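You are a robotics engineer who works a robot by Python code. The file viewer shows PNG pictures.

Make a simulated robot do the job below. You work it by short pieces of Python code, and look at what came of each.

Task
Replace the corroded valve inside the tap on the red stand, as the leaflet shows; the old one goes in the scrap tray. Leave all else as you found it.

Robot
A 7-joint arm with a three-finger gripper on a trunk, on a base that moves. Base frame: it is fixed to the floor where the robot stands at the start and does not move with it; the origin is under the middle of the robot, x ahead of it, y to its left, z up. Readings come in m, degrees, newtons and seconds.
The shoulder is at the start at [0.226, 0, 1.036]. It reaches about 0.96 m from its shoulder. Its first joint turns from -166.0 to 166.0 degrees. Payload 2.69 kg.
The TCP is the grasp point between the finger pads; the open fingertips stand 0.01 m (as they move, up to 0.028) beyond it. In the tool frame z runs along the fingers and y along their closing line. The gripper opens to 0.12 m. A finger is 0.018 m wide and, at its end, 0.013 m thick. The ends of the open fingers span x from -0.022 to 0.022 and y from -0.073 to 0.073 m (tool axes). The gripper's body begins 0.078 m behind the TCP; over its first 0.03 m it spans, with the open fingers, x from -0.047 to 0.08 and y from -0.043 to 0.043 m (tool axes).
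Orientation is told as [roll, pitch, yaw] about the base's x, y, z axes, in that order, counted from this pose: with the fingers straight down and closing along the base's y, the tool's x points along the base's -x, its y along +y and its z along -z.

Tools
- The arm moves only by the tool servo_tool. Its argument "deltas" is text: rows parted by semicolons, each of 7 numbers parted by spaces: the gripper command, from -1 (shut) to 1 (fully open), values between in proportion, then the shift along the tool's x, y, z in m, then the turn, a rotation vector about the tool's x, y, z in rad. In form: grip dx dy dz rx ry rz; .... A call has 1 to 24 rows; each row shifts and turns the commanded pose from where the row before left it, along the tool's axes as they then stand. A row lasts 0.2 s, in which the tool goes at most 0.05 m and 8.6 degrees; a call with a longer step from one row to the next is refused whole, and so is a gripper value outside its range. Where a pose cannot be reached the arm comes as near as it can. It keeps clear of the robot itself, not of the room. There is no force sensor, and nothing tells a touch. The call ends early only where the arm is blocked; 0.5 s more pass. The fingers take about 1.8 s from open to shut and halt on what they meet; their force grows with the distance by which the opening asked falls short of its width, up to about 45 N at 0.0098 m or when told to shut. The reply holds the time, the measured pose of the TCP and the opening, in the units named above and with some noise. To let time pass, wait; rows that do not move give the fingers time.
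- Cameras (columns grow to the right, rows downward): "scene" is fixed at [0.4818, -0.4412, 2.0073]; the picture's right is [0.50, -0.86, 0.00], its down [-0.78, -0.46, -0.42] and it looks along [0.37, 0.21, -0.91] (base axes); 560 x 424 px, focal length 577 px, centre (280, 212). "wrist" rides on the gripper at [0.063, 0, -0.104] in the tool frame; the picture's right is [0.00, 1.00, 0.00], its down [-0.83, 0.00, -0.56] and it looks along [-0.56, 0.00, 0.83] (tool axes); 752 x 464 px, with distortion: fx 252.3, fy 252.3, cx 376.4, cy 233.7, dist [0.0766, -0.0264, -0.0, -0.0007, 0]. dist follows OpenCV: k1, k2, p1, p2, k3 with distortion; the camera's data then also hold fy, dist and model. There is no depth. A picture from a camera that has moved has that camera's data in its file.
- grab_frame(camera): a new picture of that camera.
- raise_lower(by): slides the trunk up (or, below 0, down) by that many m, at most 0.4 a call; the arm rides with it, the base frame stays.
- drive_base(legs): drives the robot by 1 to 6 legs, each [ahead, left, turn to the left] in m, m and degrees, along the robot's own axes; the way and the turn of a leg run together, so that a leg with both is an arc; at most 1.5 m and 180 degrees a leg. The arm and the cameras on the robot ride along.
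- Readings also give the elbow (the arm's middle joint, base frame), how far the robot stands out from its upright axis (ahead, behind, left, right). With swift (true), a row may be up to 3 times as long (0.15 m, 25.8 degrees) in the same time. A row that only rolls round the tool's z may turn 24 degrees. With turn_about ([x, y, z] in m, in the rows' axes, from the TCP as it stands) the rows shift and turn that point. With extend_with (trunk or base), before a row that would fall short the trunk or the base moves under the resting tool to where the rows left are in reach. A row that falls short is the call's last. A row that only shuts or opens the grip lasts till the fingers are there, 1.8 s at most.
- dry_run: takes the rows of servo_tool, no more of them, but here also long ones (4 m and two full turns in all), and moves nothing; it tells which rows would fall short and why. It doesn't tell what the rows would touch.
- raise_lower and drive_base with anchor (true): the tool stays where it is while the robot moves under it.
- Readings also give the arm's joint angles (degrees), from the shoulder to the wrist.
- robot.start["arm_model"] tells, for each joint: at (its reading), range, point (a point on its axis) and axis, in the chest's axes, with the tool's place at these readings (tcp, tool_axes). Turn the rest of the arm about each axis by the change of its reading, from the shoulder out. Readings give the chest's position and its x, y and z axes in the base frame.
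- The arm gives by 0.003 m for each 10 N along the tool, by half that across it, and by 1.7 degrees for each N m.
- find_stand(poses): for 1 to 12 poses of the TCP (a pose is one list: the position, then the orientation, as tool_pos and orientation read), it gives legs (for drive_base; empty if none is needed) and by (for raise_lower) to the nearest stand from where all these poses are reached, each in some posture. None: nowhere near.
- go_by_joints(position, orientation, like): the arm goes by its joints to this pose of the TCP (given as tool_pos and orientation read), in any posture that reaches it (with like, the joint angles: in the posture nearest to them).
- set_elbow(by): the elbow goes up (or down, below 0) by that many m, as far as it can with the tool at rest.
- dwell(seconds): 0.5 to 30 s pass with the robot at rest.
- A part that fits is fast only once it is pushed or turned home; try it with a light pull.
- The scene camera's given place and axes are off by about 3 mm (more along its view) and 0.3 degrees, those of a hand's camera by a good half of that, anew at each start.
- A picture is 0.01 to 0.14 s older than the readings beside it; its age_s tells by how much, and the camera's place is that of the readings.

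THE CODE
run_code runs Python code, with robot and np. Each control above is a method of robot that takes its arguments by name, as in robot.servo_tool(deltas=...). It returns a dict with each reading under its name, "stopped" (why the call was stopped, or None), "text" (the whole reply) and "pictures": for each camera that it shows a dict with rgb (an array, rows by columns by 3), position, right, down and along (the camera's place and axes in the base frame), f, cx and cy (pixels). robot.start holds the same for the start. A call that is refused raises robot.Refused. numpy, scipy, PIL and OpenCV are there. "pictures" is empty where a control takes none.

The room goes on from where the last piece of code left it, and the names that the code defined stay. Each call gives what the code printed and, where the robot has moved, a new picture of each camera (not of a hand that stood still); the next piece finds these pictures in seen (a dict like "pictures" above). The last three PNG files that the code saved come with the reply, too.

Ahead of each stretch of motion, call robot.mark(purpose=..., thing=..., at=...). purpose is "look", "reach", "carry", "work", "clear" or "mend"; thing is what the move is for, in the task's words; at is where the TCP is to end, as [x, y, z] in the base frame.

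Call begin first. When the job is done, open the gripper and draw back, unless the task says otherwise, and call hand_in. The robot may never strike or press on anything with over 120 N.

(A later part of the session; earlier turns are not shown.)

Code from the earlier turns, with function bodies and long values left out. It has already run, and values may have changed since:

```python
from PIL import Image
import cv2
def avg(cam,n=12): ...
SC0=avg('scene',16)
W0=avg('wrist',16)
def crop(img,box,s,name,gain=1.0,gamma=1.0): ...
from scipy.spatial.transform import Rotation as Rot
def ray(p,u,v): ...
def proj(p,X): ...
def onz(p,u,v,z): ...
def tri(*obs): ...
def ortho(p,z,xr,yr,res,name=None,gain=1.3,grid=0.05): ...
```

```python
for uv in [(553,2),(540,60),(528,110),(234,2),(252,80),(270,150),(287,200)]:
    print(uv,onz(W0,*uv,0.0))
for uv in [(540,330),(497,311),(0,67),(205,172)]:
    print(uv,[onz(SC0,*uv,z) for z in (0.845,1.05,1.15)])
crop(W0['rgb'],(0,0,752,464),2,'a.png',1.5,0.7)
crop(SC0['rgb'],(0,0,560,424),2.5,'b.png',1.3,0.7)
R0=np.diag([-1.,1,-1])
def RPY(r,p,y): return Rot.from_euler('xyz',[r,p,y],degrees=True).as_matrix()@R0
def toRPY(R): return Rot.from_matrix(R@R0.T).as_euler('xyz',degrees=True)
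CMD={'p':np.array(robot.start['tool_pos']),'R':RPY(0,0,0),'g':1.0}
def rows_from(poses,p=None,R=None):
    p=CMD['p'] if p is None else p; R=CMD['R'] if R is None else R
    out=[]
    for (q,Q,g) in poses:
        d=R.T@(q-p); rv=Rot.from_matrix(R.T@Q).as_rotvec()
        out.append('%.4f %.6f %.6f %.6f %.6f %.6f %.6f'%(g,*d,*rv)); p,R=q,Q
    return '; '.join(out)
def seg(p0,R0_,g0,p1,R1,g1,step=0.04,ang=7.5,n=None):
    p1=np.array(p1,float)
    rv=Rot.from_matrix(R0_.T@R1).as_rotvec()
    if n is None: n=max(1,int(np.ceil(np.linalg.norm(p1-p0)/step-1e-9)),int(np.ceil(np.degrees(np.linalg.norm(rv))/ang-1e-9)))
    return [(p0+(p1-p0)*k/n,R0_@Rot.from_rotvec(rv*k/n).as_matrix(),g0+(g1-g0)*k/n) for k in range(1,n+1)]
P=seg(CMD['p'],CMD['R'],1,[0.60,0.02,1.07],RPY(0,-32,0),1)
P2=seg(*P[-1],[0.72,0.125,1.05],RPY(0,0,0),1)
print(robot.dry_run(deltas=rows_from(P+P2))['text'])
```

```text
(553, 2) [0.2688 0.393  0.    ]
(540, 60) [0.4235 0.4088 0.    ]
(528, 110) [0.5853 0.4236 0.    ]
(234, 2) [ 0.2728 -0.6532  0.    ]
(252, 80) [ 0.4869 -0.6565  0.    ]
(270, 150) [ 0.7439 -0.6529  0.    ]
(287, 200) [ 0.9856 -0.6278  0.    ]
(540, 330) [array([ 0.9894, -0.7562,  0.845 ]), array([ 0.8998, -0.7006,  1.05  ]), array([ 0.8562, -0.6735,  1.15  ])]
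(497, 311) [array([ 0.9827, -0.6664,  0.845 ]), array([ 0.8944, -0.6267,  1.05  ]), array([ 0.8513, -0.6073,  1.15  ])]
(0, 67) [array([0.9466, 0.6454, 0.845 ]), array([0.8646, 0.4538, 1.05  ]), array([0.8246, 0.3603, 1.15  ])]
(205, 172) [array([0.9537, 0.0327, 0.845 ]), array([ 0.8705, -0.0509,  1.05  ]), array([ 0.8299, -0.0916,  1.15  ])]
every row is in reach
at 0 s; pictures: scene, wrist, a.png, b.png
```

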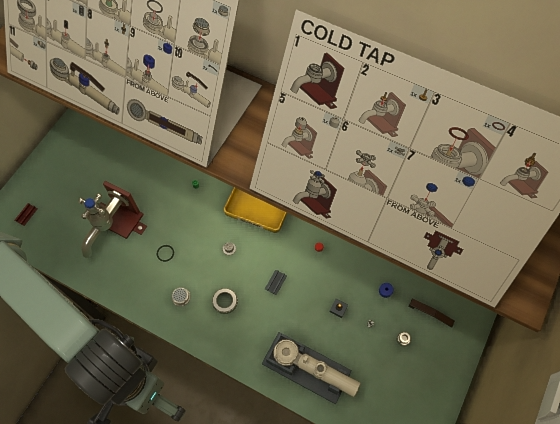

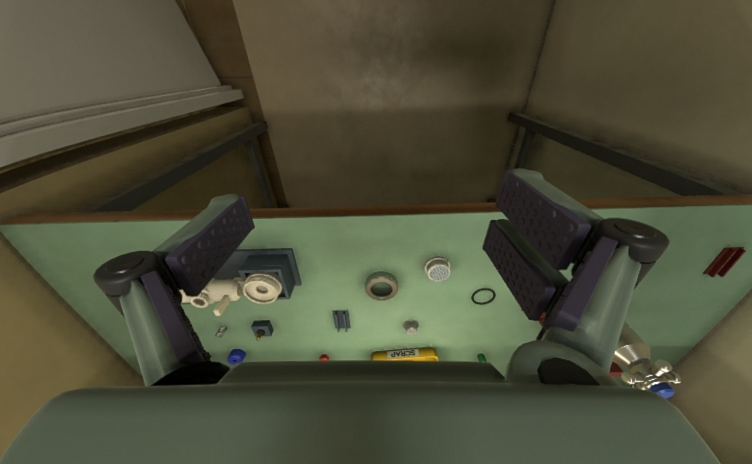

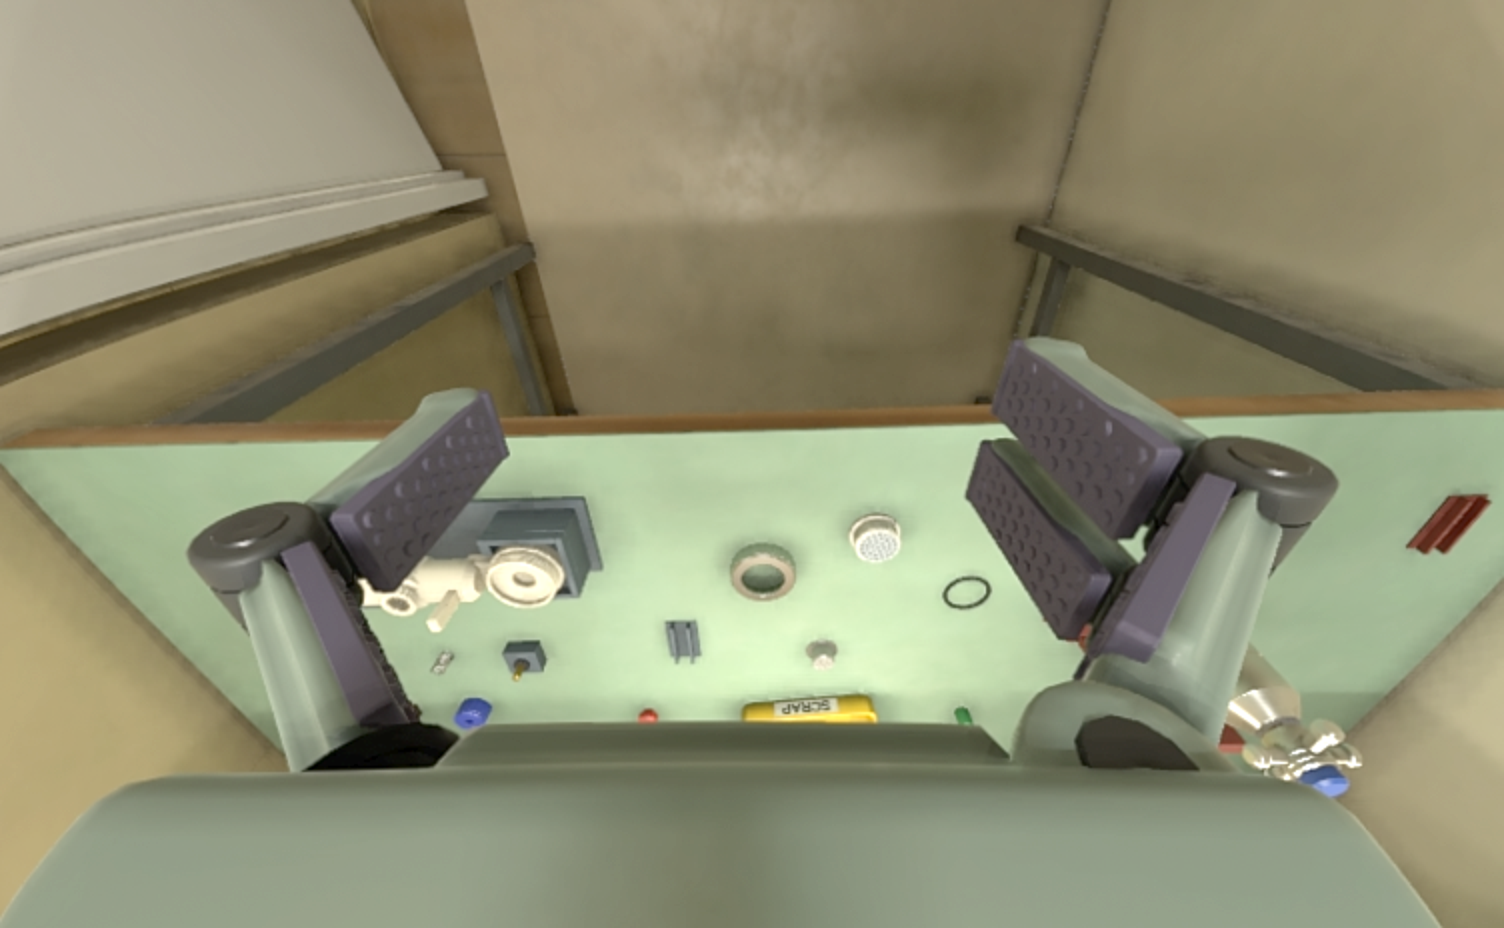

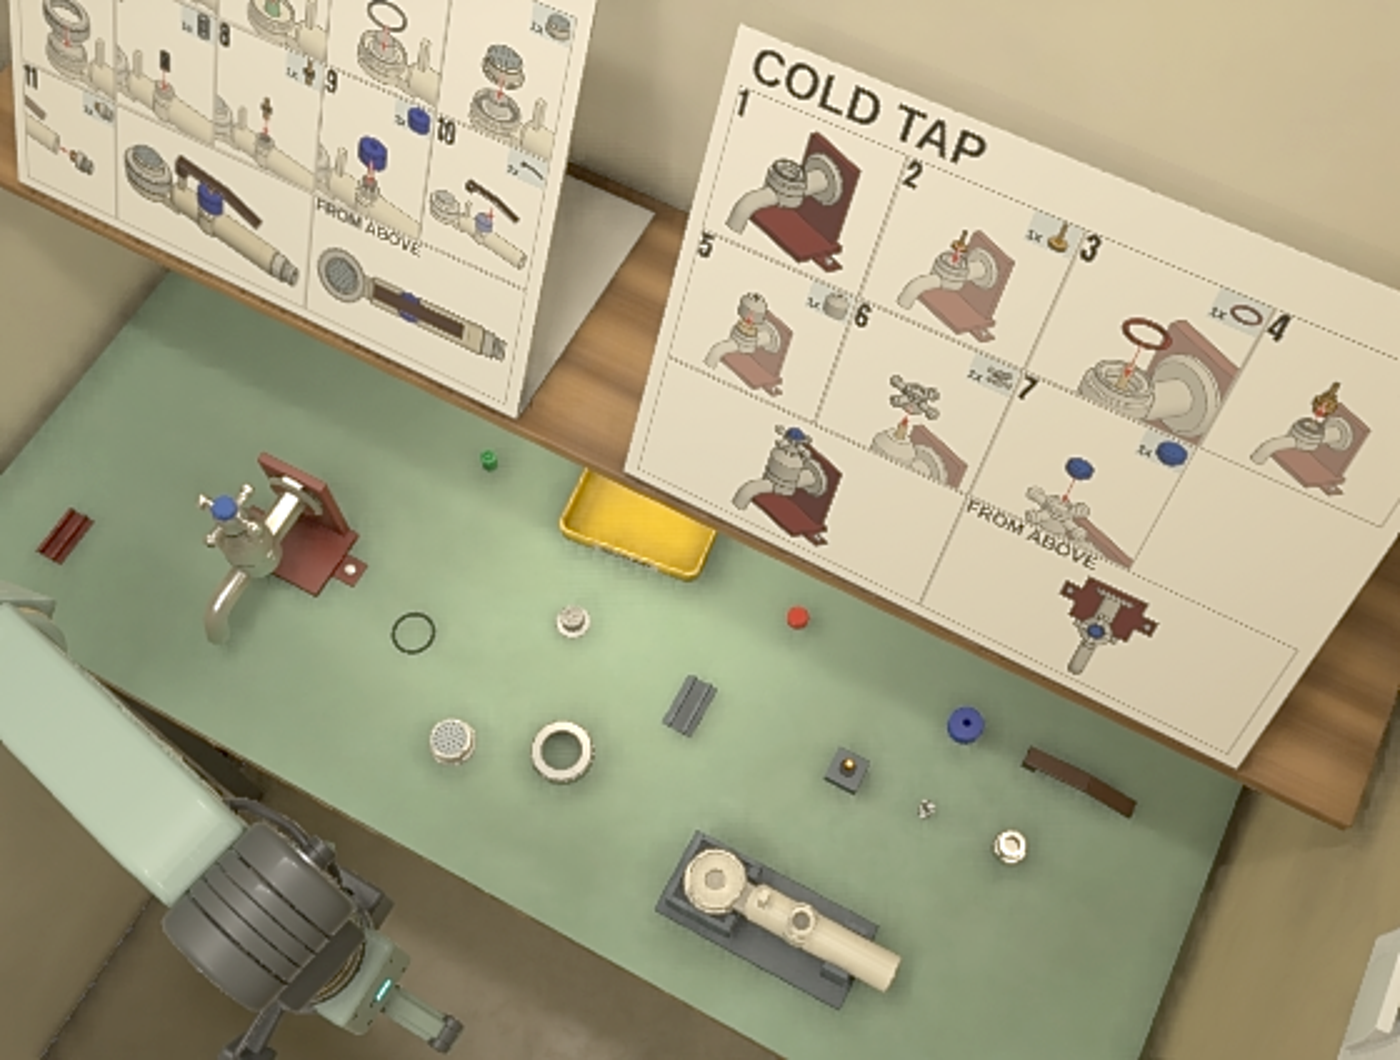

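```python
LAST={}
def show(r):
    print('t',r['time'],'pos',r['tool_pos'],'ori',r['orientation'],'gap',r['finger_gap'],'stopped',r['stopped'])
    print('   err mm',(np.array(r['tool_pos'])-CMD['p'])*1000,'cmd',CMD['p'],toRPY(CMD['R']).round(1),'g',round(CMD['g'],3))
    print('   J',r['joint angles'],'elbow',r['elbow'],'trunk',r['trunk travel left (down, up)'])
def run(poses,quiet=False,**kw):
    r=None
    for i in range(0,len(poses),24):
        ch=poses[i:i+24]
        r=robot.servo_tool(deltas=rows_from(ch),**kw)
        CMD['p'],CMD['R'],CMD['g']=ch[-1][0].copy(),ch[-1][1].copy(),ch[-1][2]
        LAST['r']=r
        if r['stopped']:
            print('STOPPED',r['text']); break
    if not quiet: show(r)
    return r
def path(*wps,step=0.04,ang=7.5):
    cur=(CMD['p'],CMD['R'],CMD['g']); out=[]
    for w in wps:
        p=cur[0] if w[0] is None else np.array(w[0],float)
        R=cur[1] if w[1] is None else w[1]
        g=cur[2] if w[2] is None else w[2]
        o=w[3] if len(w)>3 else {}
        s=seg(*cur,p,R,g,step=o.get('step',step),ang=o.get('ang',ang),n=o.get('n'))
        out+=s; cur=s[-1]
    return out
robot.mark(purpose='look',thing='new valve and the tap on the red stand',at=[0.62,0.02,1.08])
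r=run(path(([0.62,0.02,1.08],RPY(0,-36,0),1)))
W1=avg('wrist',8)
crop(W1['rgb'],(0,0,752,464),2,'a.png',1.2,0.85)
```

```text
t 1.9 pos [0.6196, 0.0172, 1.0797] ori [0.1, -35.8, 0.0] gap 0.1203 stopped None
   err mm [-0.4 -2.8 -0.3] cmd [0.62 0.02 1.08] [  0. -36.   0.] g 1.0
   J [-73.6, 102.3, 48.9, 133.9, 84.8, 94.6, 115.5] elbow [0.3486, 0.3231, 1.1349] trunk [-0.613, 0.0]
at 2 s; pictures: scene, wrist, a.png
```

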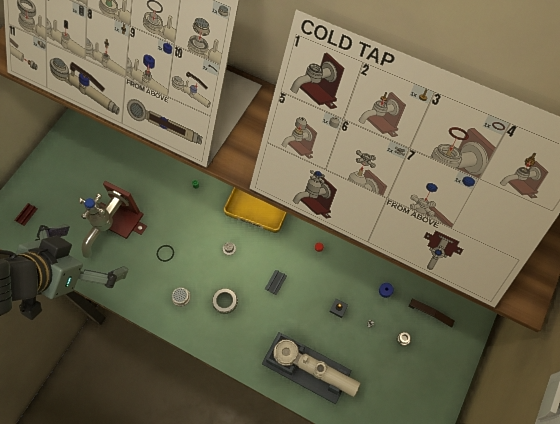

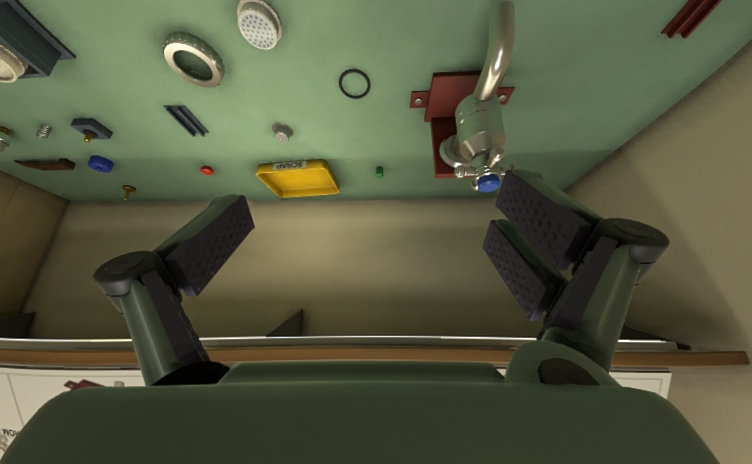

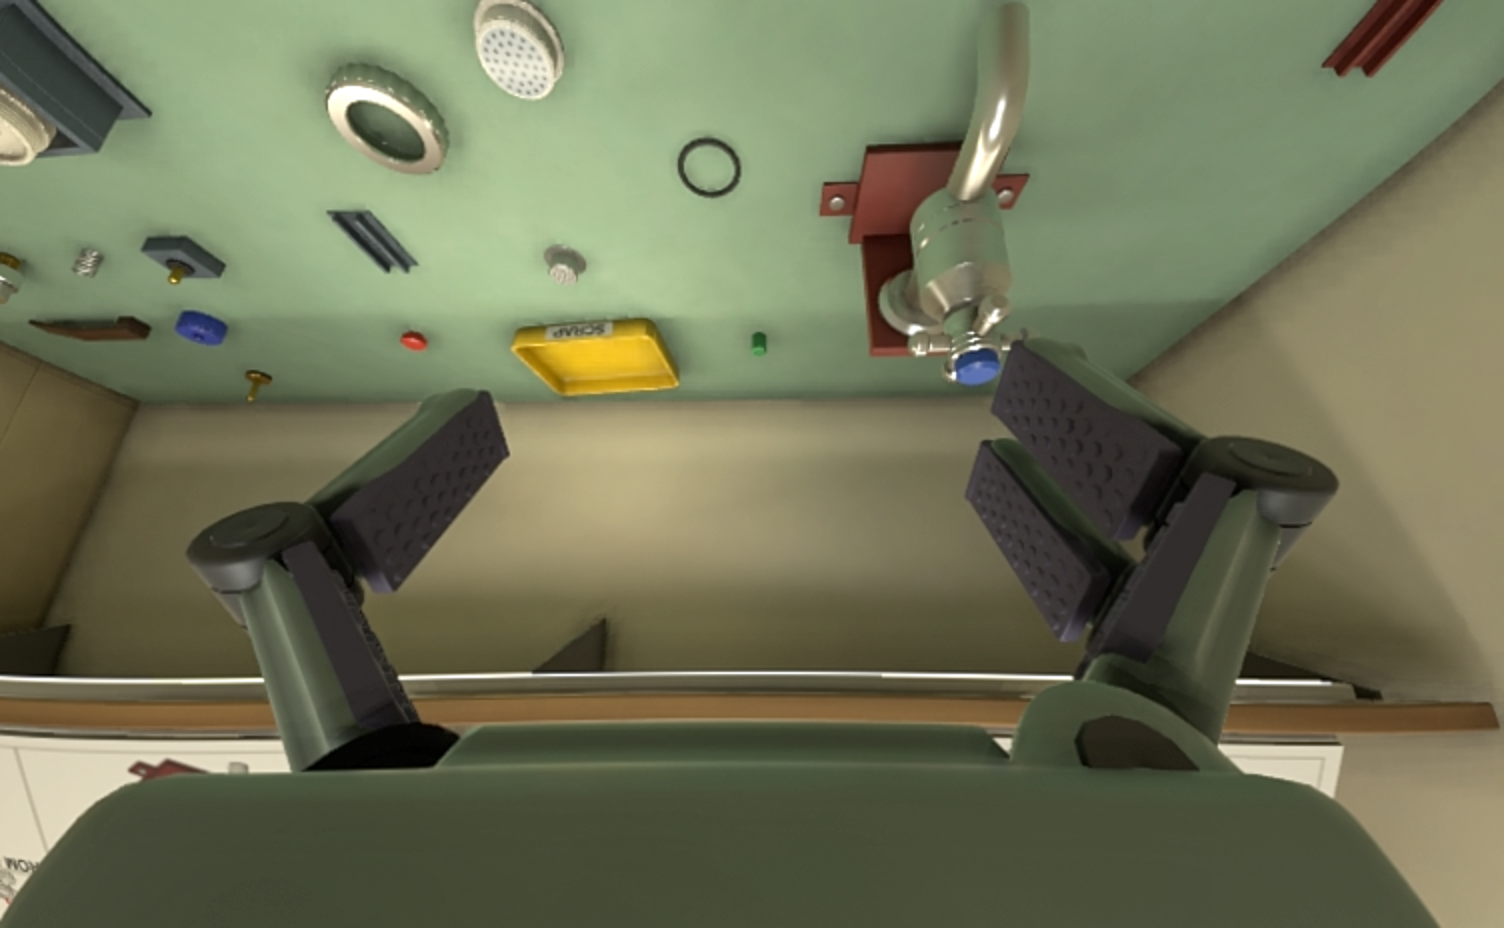

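```python
print({k:v for k,v in W1.items() if k!='rgb'})
for i in range(4): print(robot.grab_frame(camera='wrist')['pictures']['wrist']['position'])
for uv in [(565,191),(620,151),(700,85),(750,45),(69,201),(2,171),(376,200),(129,188.5)]:
    print(uv,onz(W1,*uv,0.845))
print('oring',tri((SC0,165.5,253.2),(W1,354.6,83.7)),tri((W0,483.4,296.2),(W1,354.6,83.7)))
print('cap',tri((SC0,89.8,202.6),(W1,489,184.5)),tri((W0,664.5,393.3),(W1,489,184.5)))
# shelf edge: plane through scene cam & edge
o1,d1=ray(SC0,205,170); o2,d2=ray(SC0,497,308); n=np.cross(d1,d2)
for uv in [(376,348),(376,361),(376,337),(376,342),(748,352),(748,364),(20,351),(20,364)]:
    o,d=ray(W1,*uv); t=(n@(o1-o))/(n@d); print(uv,o+t*d, 'slope',d[2]/d[0])
crop(W1['rgb'],(80,150,180,220),12,'a.png',1.4)
crop(W1['rgb'],(400,0,560,210),6,'b.png',1.3)
crop(W1['rgb'],(240,140,400,220),8,'c.png',1.3)
```

```text
{'position': array([0.5065, 0.0162, 1.1294]), 'right': array([-0.0055,  1.    , -0.0032]), 'down': array([0.3474, 0.0049, 0.9377]), 'along': array([ 0.9377,  0.0041, -0.3474]), 'f': 252.3, 'cx': 376.4, 'cy': 233.7, 'fy': 252.3, 'dist': array([ 0.0766, -0.0264, -0.    , -0.0007,  0.    ]), 'model': 'radial', 'age_s': 0.022}
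[0.5065 0.0162 1.1294]
[0.5065 0.0162 1.1294]
[0.5065 0.0162 1.1294]
[0.5065 0.0162 1.1294]
(565, 191) [1.0019 0.4271 0.845 ]
(620, 151) [0.8705 0.4248 0.845 ]
(700, 85) [0.7451 0.4128 0.845 ]
(750, 45) [0.6898 0.4149 0.845 ]
(69, 201) [ 1.0654 -0.6958  0.845 ]
(2, 171) [ 0.9407 -0.6942  0.845 ]
(376, 200) [1.043  0.0173 0.845 ]
(129, 188.5) [ 1.0045 -0.5085  0.845 ]
oring (array([ 0.7413, -0.0077,  0.8485]), [3.2, 3.2]) (array([ 0.735 , -0.0097,  0.8541]), [0.9, 0.9])
cap (array([0.722 , 0.1262, 0.9983]), [0.2, 0.2]) (array([0.7136, 0.121 , 1.005 ]), [1.5, 1.5])
(376, 348) [0.8282 0.0176 1.1504] slope 0.06537830160161516
(376, 361) [0.8229 0.0177 1.1629] slope 0.10603955550745804
(376, 337) [0.8331 0.0176 1.1391] slope 0.029712990342710164
(376, 342) [0.8308 0.0176 1.1443] slope 0.04607126665474799
(748, 352) [0.8112 0.4163 1.1495] slope 0.06596149311936411
(748, 364) [0.8068 0.4056 1.1609] slope 0.10485727353344514
(20, 351) [ 0.8458 -0.3971  1.1517] slope 0.06584336334803957
(20, 364) [ 0.8396 -0.3837  1.1649] slope 0.10670062104050802
at 2 s; pictures: a.png, b.png, c.png
```

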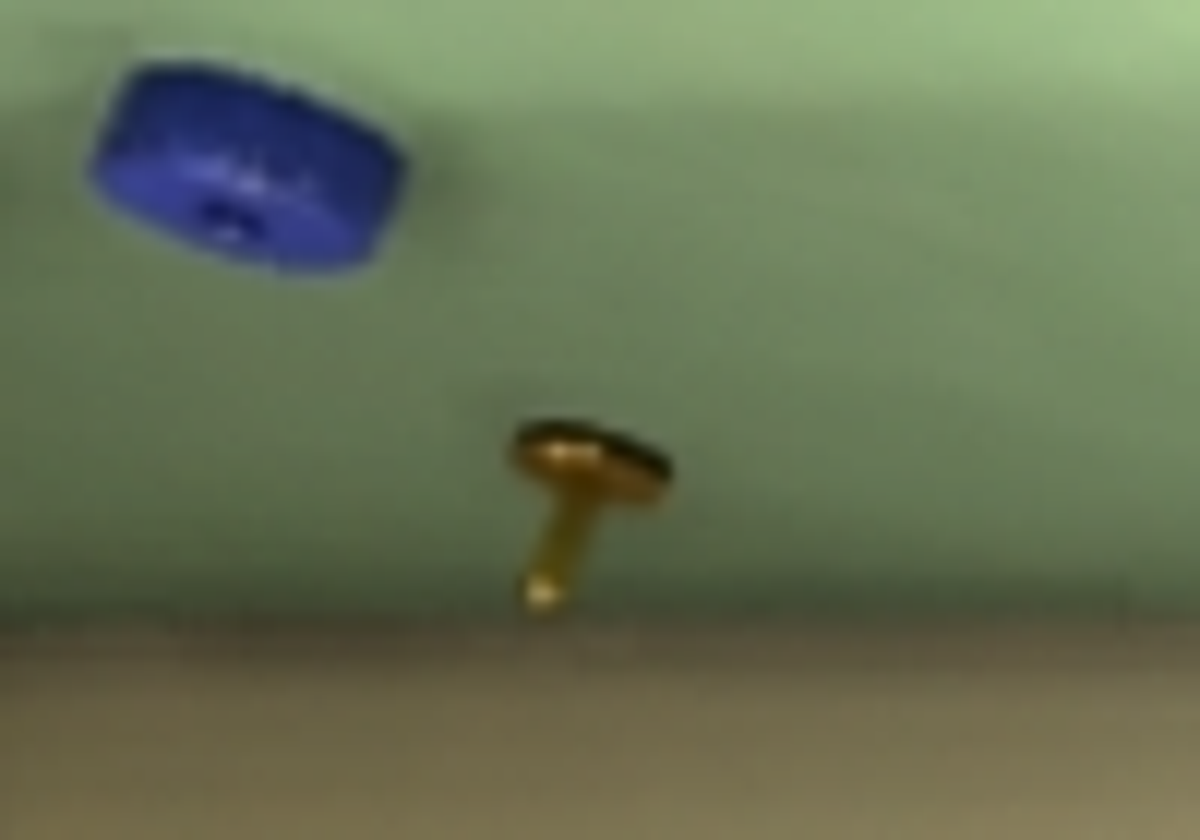

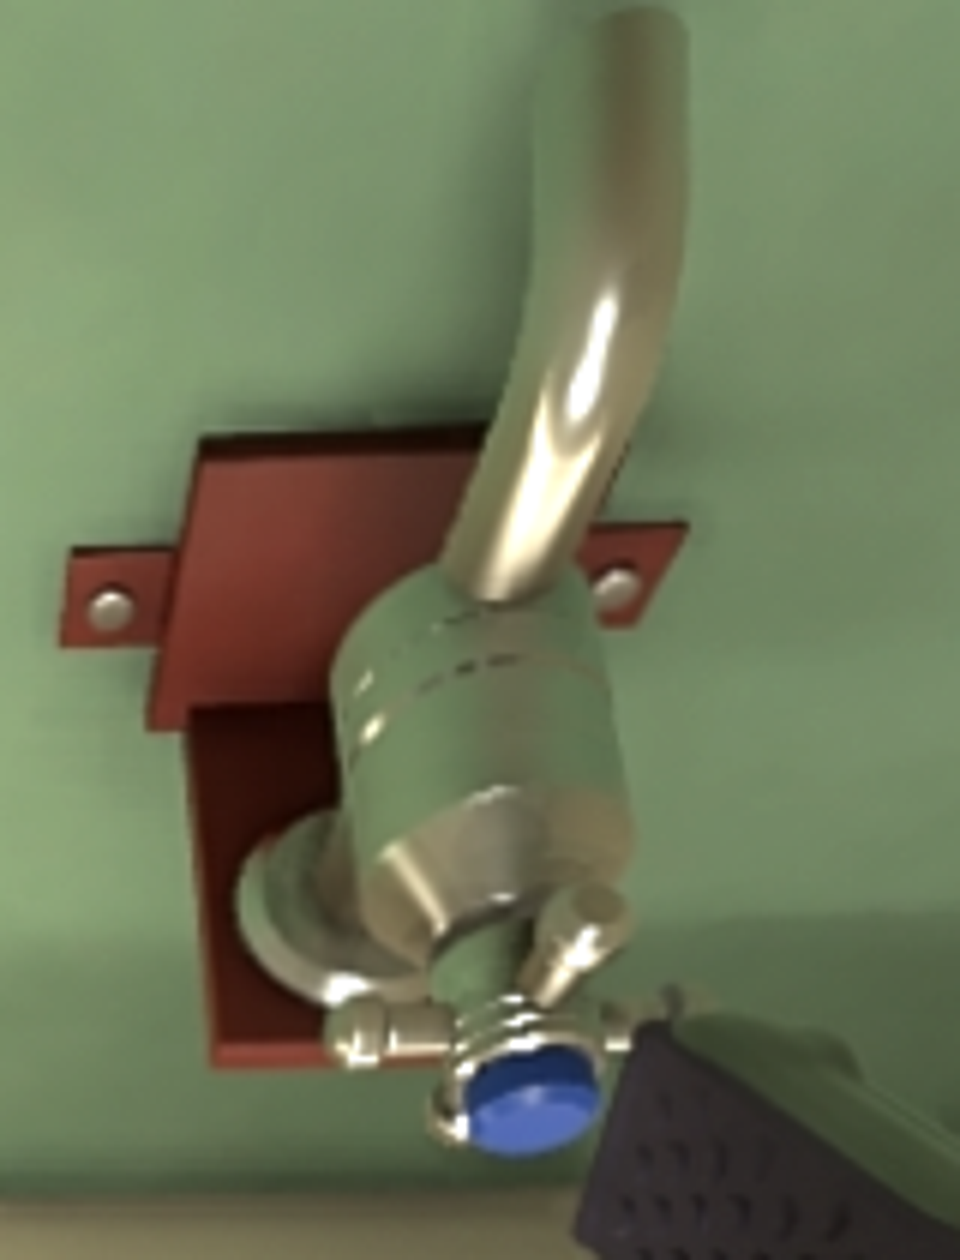

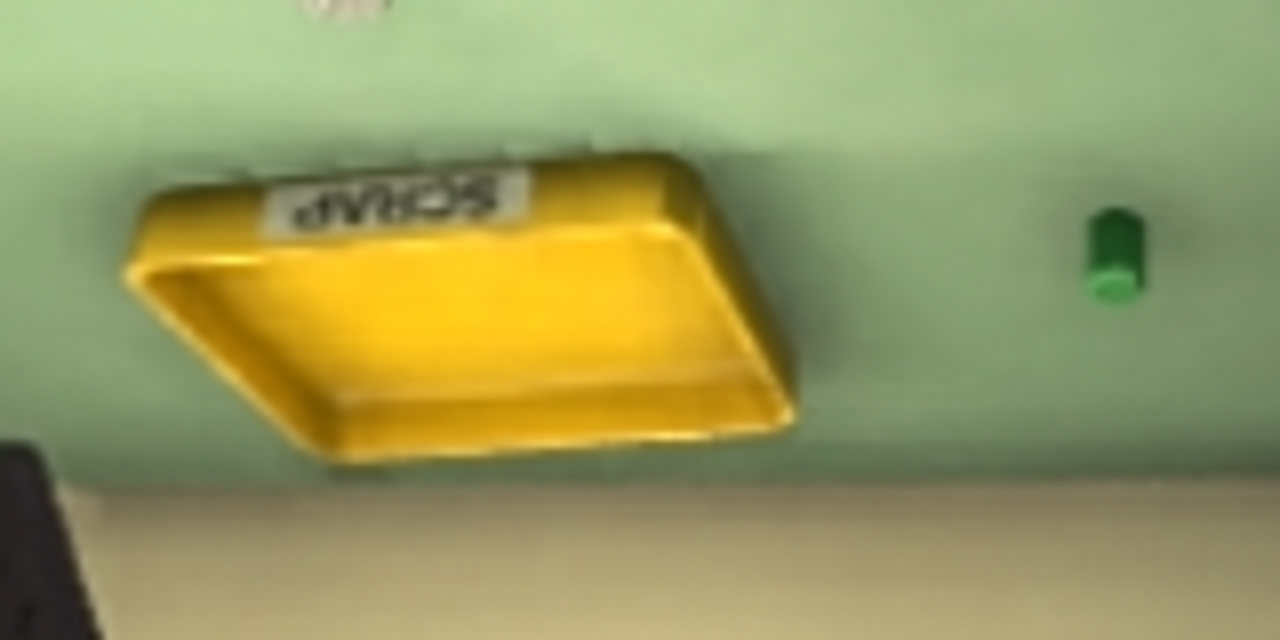

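```python
AM=robot.start['arm_model']
def fk(J,chest=None,cax=None):
    T=np.eye(4); pts=[]
    for i in range(7):
        a=np.array(AM['axis'][i]);a=a/np.linalg.norm(a); p=np.array(AM['point'][i])
        pts.append((T@np.r_[p,1])[:3])
        Ri=Rot.from_rotvec(a*np.radians(J[i]-AM['at'][i])).as_matrix()
        M=np.eye(4);M[:3,:3]=Ri;M[:3,3]=p-Ri@p; T=T@M
    tcp=(T@np.r_[AM['tcp'],1])[:3]; Rt=T[:3,:3]@np.array(AM['tool_axes']).T
    pts=np.array(pts)
    if chest is not None:
        C=np.array(cax).T if cax is not None else np.eye(3)
        tcp=C@tcp+chest; Rt=C@Rt; pts=pts@C.T+chest
    return tcp,Rt,pts
r=LAST['r']; t,Rt,pts=fk(r['joint angles'],np.array(r['chest position']),r['chest axes']); print(t,toRPY(Rt),pts[3])
robot.mark(purpose='reach',thing='tap on the red stand (stand from which tap, scrap tray and new valve are in reach)',at=[0.62,0.02,1.08])
r=robot.drive_base(legs=[[0.09,-0.12,0]],anchor=True); print(r['text'])
```

```text
[0.6195 0.018  1.0809] [  0.1179 -35.879   -0.0414] [0.3495 0.3263 1.1371]
time: 5.3
tool_pos: [0.6204, 0.0154, 1.0804]
orientation: [0.0, -36.0, 0.2]
finger_gap: 0.1203
joint angles: [-94.2, 86.8, 36.2, 139.3, 76.4, 101.7, 134.4]
elbow: [0.3097, 0.2404, 1.0478]
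trunk travel left (down, up): [-0.614, -0.001]
robot x, y, heading: [0.0902, -0.1246, -0.1]
stands out: [0.554, 0.306, 0.429, 0.306]
chest position: [0.2155, -0.1228, 1.0379]
chest axes: [[1.0, 0.0015, -0.0005], [-0.0015, 1.0, 0.0005], [0.0005, -0.0005, 1.0]]
at 5 s; pictures: scene, wrist
```

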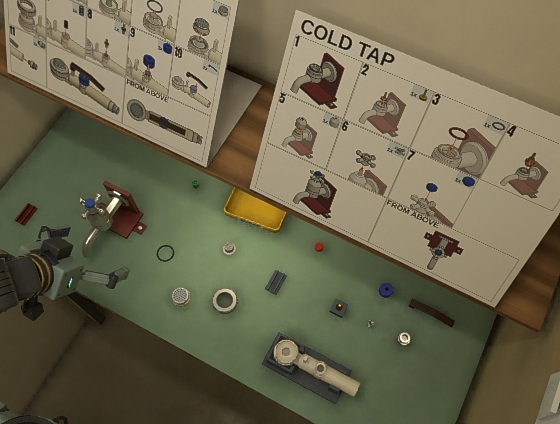

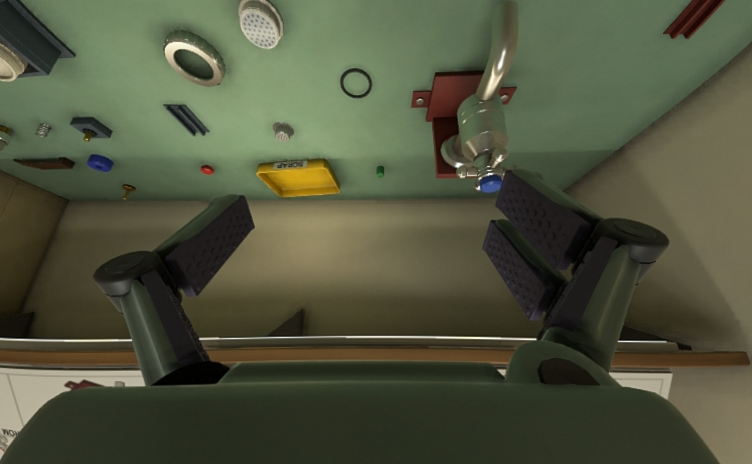

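```python
CMD['p']=np.array([0.6203,0.0155,1.0802]); CMD['R']=RPY(0,-36,0.1)
W2=avg('wrist',4); print(W2['position'],W2['right'],W2['along'])
def G(gap): return gap/0.06-1
P=path(([0.719,0.125,1.062],RPY(0,0,45),G(0.04)))
print(len(P),robot.dry_run(deltas=rows_from(P))['text'])
robot.mark(purpose='reach',thing='blue cap of the tap',at=[0.719,0.125,1.062])
r=run(P)
W3=avg('wrist',8); print(W3['position'],W3['right'],W3['along'])
crop(W3['rgb'],(226,60,526,380),4,'a.png',1.2,0.85)
```

```text
[0.5062 0.0143 1.1282] [-0.0073  1.     -0.0014] [ 0.938   0.0064 -0.3466]
8 every row is in reach
t 8.1 pos [0.7187, 0.1265, 1.0606] ori [-0.1, -0.1, 45.3] gap 0.0403 stopped None
   err mm [-0.3  1.5 -1.4] cmd [0.719 0.125 1.062] [ 0.  0. 45.] g -0.333
   J [-83.2, 110.5, 69.2, 94.6, 66.8, 107.5, 116.1] elbow [0.3851, 0.2064, 1.1734] trunk [-0.614, -0.001]
[0.6737 0.0829 1.1657] [-0.7139  0.7003 -0.0008] [ 0.3899  0.3965 -0.8312]
at 8 s; pictures: scene, wrist, a.png
```

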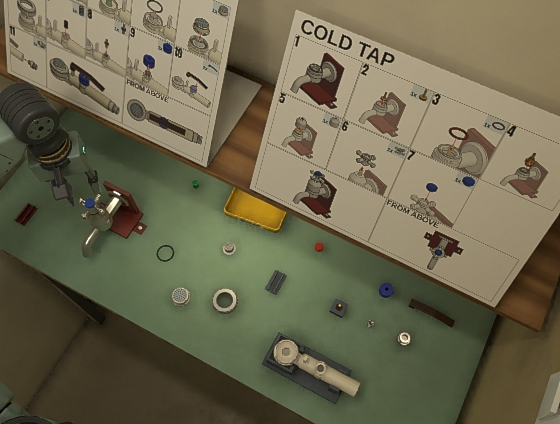

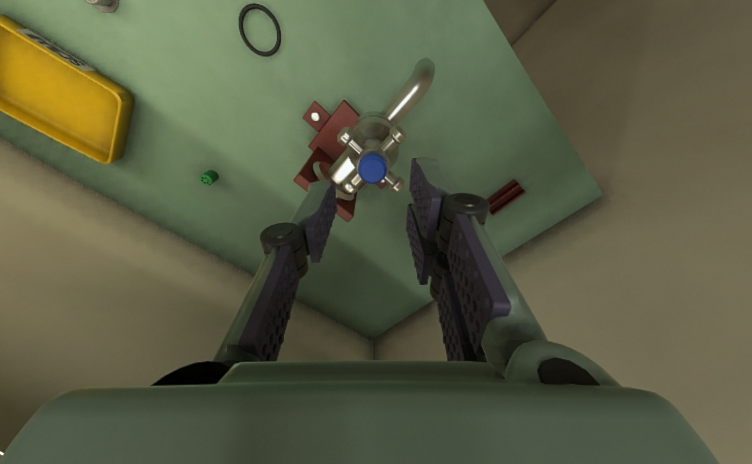

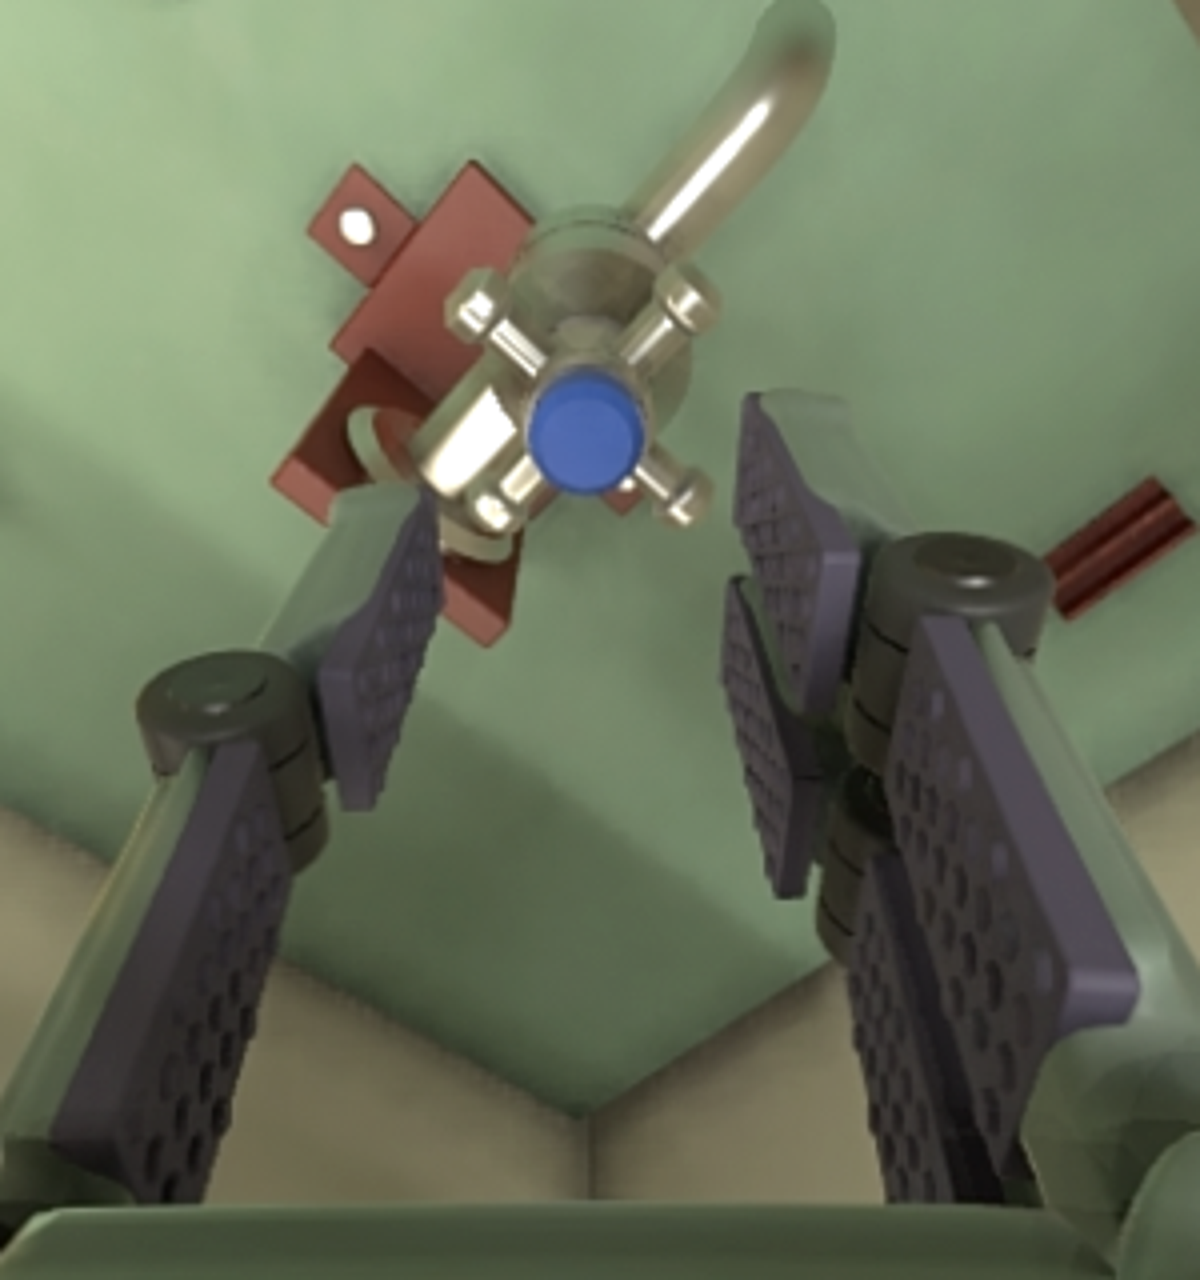

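```python
for i in range(4):
    r=robot.dwell(seconds=0.5); p=robot.grab_frame(camera='wrist')['pictures']['wrist']
    print(r['tool_pos'],r['orientation'],r['finger_gap'],p['position'],p['right'],p['along'],r['joint angles'],r['chest position'])
W3=avg('wrist',10)
def zoom(p,cx,cy,h,s,name,gain=1.2,gamma=0.85,marks=(),w=None):
    w=w or h
    x0,y0=int(cx-w),int(cy-h)
    M=np.array([[s,0,-(x0)*s],[0,s,-(y0)*s]],float)
    im=cv2.warpAffine(p['rgb'],M,(int(2*w*s),int(2*h*s)),flags=cv2.INTER_CUBIC)
    im=np.ascontiguousarray(np.clip(255*(np.clip(im*gain/255.,0,1))**gamma,0,255).astype(np.uint8))
    st=10 if max(h,w)>25 else 5
    for x in range((x0//st+1)*st,int(x0+2*w),st):
        cv2.line(im,(int((x-x0)*s),0),(int((x-x0)*s),8),(255,255,0),1); cv2.putText(im,str(x),(int((x-x0)*s)-12,20),0,0.38,(255,255,0),1)
    for y in range((y0//st+1)*st,int(y0+2*h),st):
        cv2.line(im,(0,int((y-y0)*s)),(8,int((y-y0)*s)),(255,255,0),1); cv2.putText(im,str(y),(10,int((y-y0)*s)+4),0,0.38,(255,255,0),1)
    for m in marks:
        col=m[1] if isinstance(m,tuple) else (255,0,255); pts=np.atleast_2d(m[0] if isinstance(m,tuple) else m)
        for u,v in pts: cv2.circle(im,(int(round((u-x0)*s)),int(round((v-y0)*s))),1 if len(pts)>10 else 3,col,-1)
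    Image.fromarray(im).save(name); print(name,'origin',x0,y0,'scale',s)
zoom(W3,372,180,60,10,'a.png')
```

```text
[0.7186, 0.1264, 1.0608] [-0.1, -0.1, 45.3] 0.0403 [0.6736 0.0828 1.1658] [-0.7138  0.7004 -0.0011] [ 0.3902  0.3963 -0.8311] [-83.2, 110.5, 69.2, 94.7, 66.8, 107.5, 116.1] [0.215, -0.1211, 1.0361]
[0.7186, 0.1264, 1.0607] [-0.1, -0.1, 45.3] 0.0403 [0.6736 0.0828 1.1658] [-0.7138  0.7004 -0.0011] [ 0.3902  0.3963 -0.8311] [-83.2, 110.5, 69.2, 94.7, 66.8, 107.5, 116.1] [0.215, -0.1211, 1.0361]
[0.7186, 0.1264, 1.0608] [-0.1, -0.1, 45.3] 0.0403 [0.6736 0.0828 1.1658] [-0.7138  0.7004 -0.0011] [ 0.3902  0.3963 -0.8311] [-83.2, 110.5, 69.2, 94.7, 66.8, 107.5, 116.1] [0.215, -0.1211, 1.0361]
[0.7186, 0.1264, 1.0608] [-0.1, -0.1, 45.3] 0.0403 [0.6736 0.0828 1.1658] [-0.7138  0.7004 -0.0011] [ 0.3902  0.3963 -0.8311] [-83.2, 110.5, 69.2, 94.7, 66.8, 107.5, 116.1] [0.215, -0.1211, 1.0361]
a.png origin 312 120 scale 10
at 10 s; pictures: scene, wrist, a.png
```

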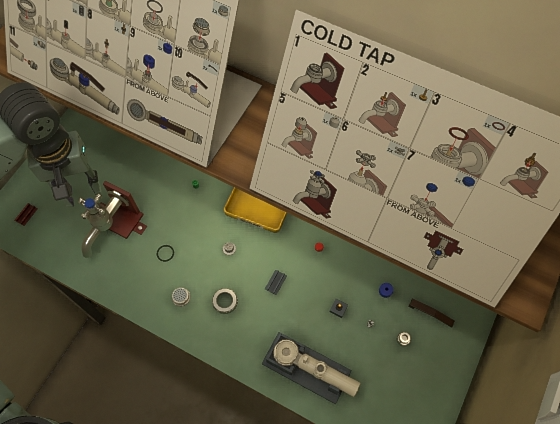

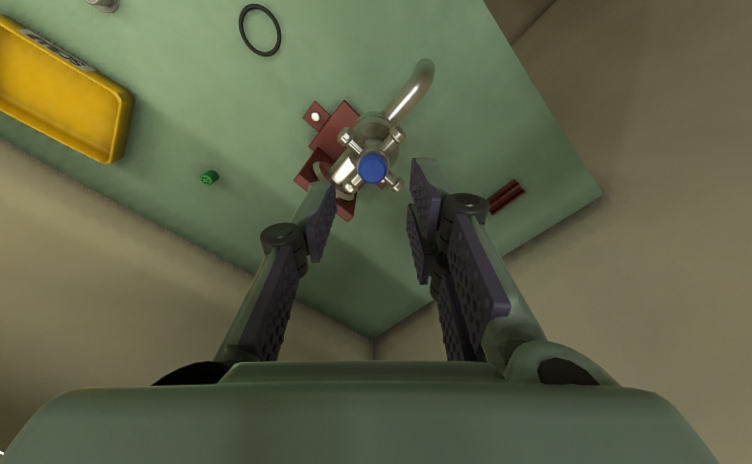

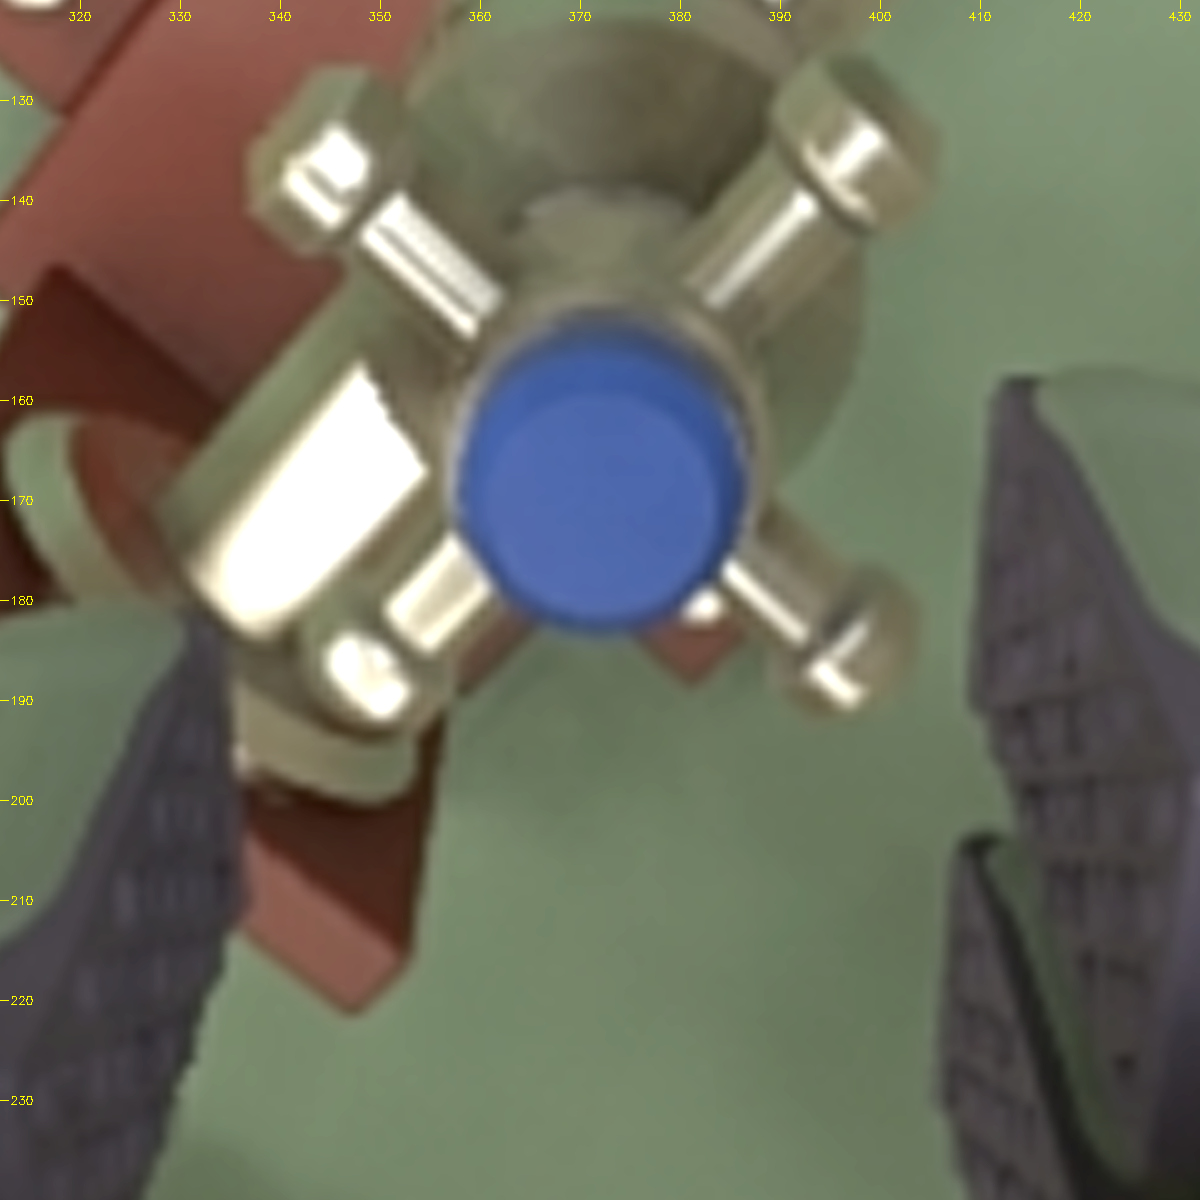

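```python
zoom(W1,245,215,35,12,'a.png',1.8,0.7)
zoom(W1,500,210,50,10,'b.png',1.8,0.7)
zoom(W1,489,178,25,18,'c.png',1.2,0.85)
```

```text
a.png origin 210 180 scale 12
b.png origin 450 160 scale 10
c.png origin 464 153 scale 18
at 10 s; pictures: a.png, b.png, c.png
```

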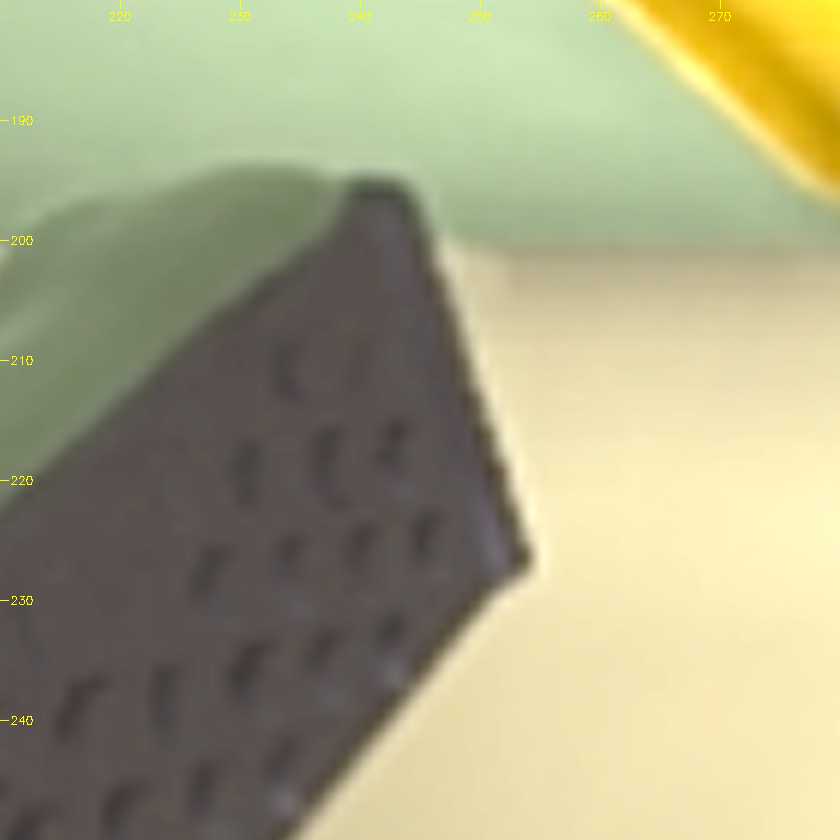

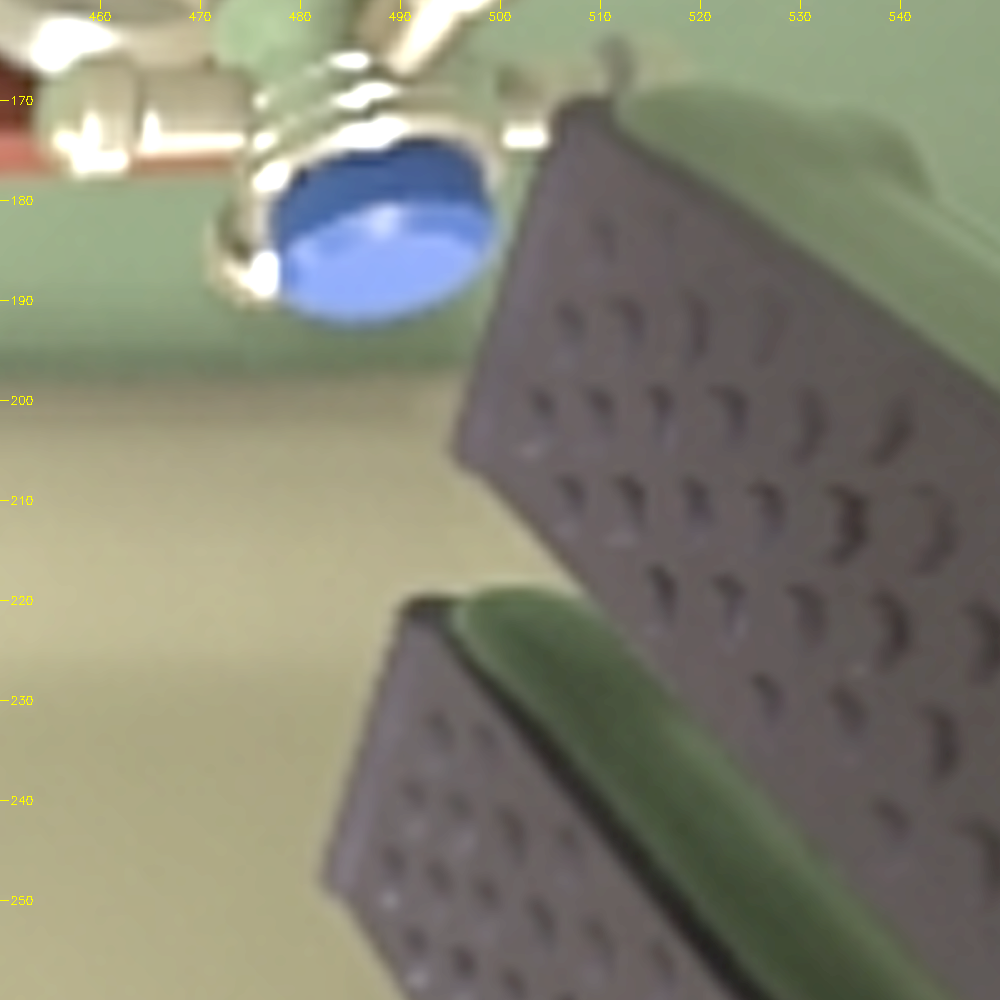

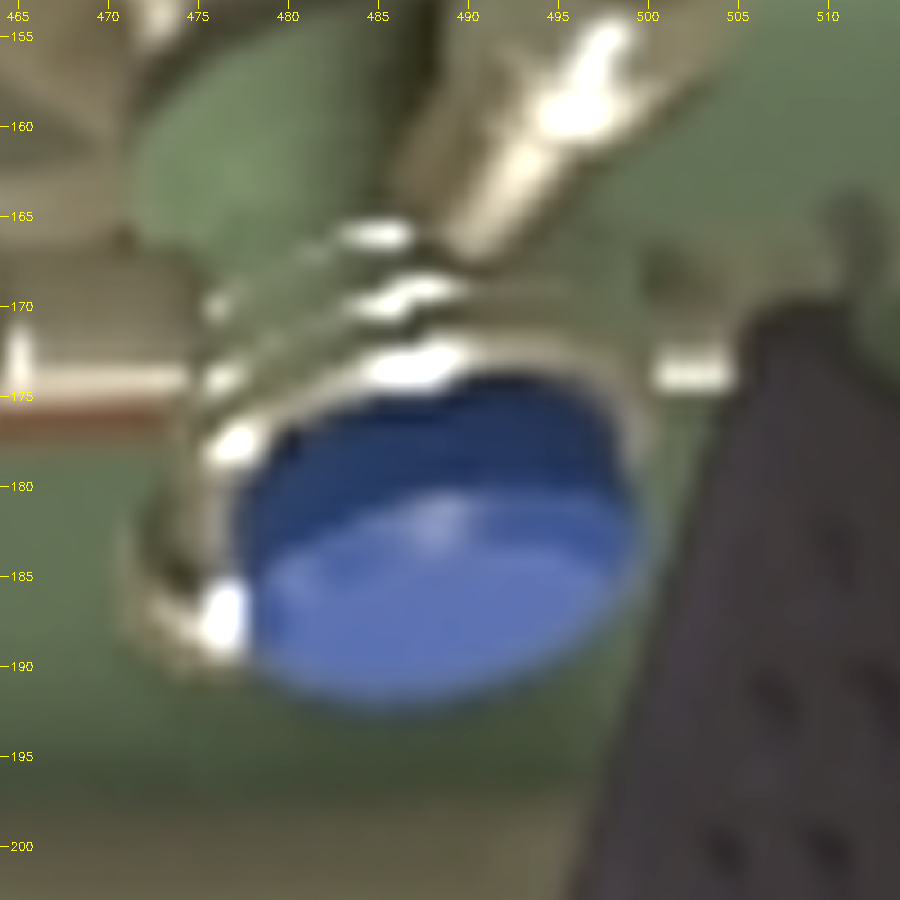

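```python
from scipy.optimize import least_squares
def ring_center(p,u,v,h):
    g=p['rgb'].astype(float).mean(2); y0,x0=int(v-h),int(u-h); a=g[y0:y0+2*h+1,x0:x0+2*h+1]
    bg=np.percentile(a,70); w=np.clip(bg*0.8-a,0,None); ys,xs=np.nonzero(w>0.3*w.max())
    (cx,cy),ax,an=cv2.fitEllipse(np.stack([xs,ys],1).astype(np.float32)); return cx+x0,cy+y0
def bright(p,u,v,h):
    a=p['rgb'].astype(float)[int(v-h):int(v+h+1),int(u-h):int(u+h+1),2]; yy,xx=np.mgrid[int(v-h):int(v+h+1),int(u-h):int(u+h+1)]
    w=np.clip(a-(a.min()*0.6+a.max()*0.4),0,None); w=np.minimum(w,w.max()*0.4); return (w*xx).sum()/w.sum(),(w*yy).sum()/w.sum()
oc={'W0':ring_center(W0,483,296,16),'W1':ring_center(W1,354,83,20),'W3':ring_center(W3,260,30,29),'S':ring_center(SC0,165,253,12)}
bc={'W1':bright(W1,418,101,4),'W3':bright(W3,315,116,5),'S':bright(SC0,140,227,3)}
print(oc,bc)
zoom(W1,455,125,62,9,'a.png'); zoom(W3,335,160,66,9,'b.png'); zoom(SC0,112,212,45,12,'c.png',1.5)
```

```text
{'W0': (482.94954013824463, 295.8537788391113), 'W1': (354.16341400146484, 83.40018463134766), 'W3': (259.7160358428955, 29.911989212036133), 'S': (164.8980360031128, 252.88454341888428)} {'W1': (np.float64(417.5977186311787), np.float64(99.5977186311787)), 'W3': (np.float64(314.8541266794626), np.float64(116.33786069813593)), 'S': (np.float64(139.67293031246646), np.float64(227.1322881992913))}
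a.png origin 393 63 scale 9
b.png origin 269 94 scale 9
c.png origin 67 167 scale 12
at 10 s; pictures: a.png, b.png, c.png
```

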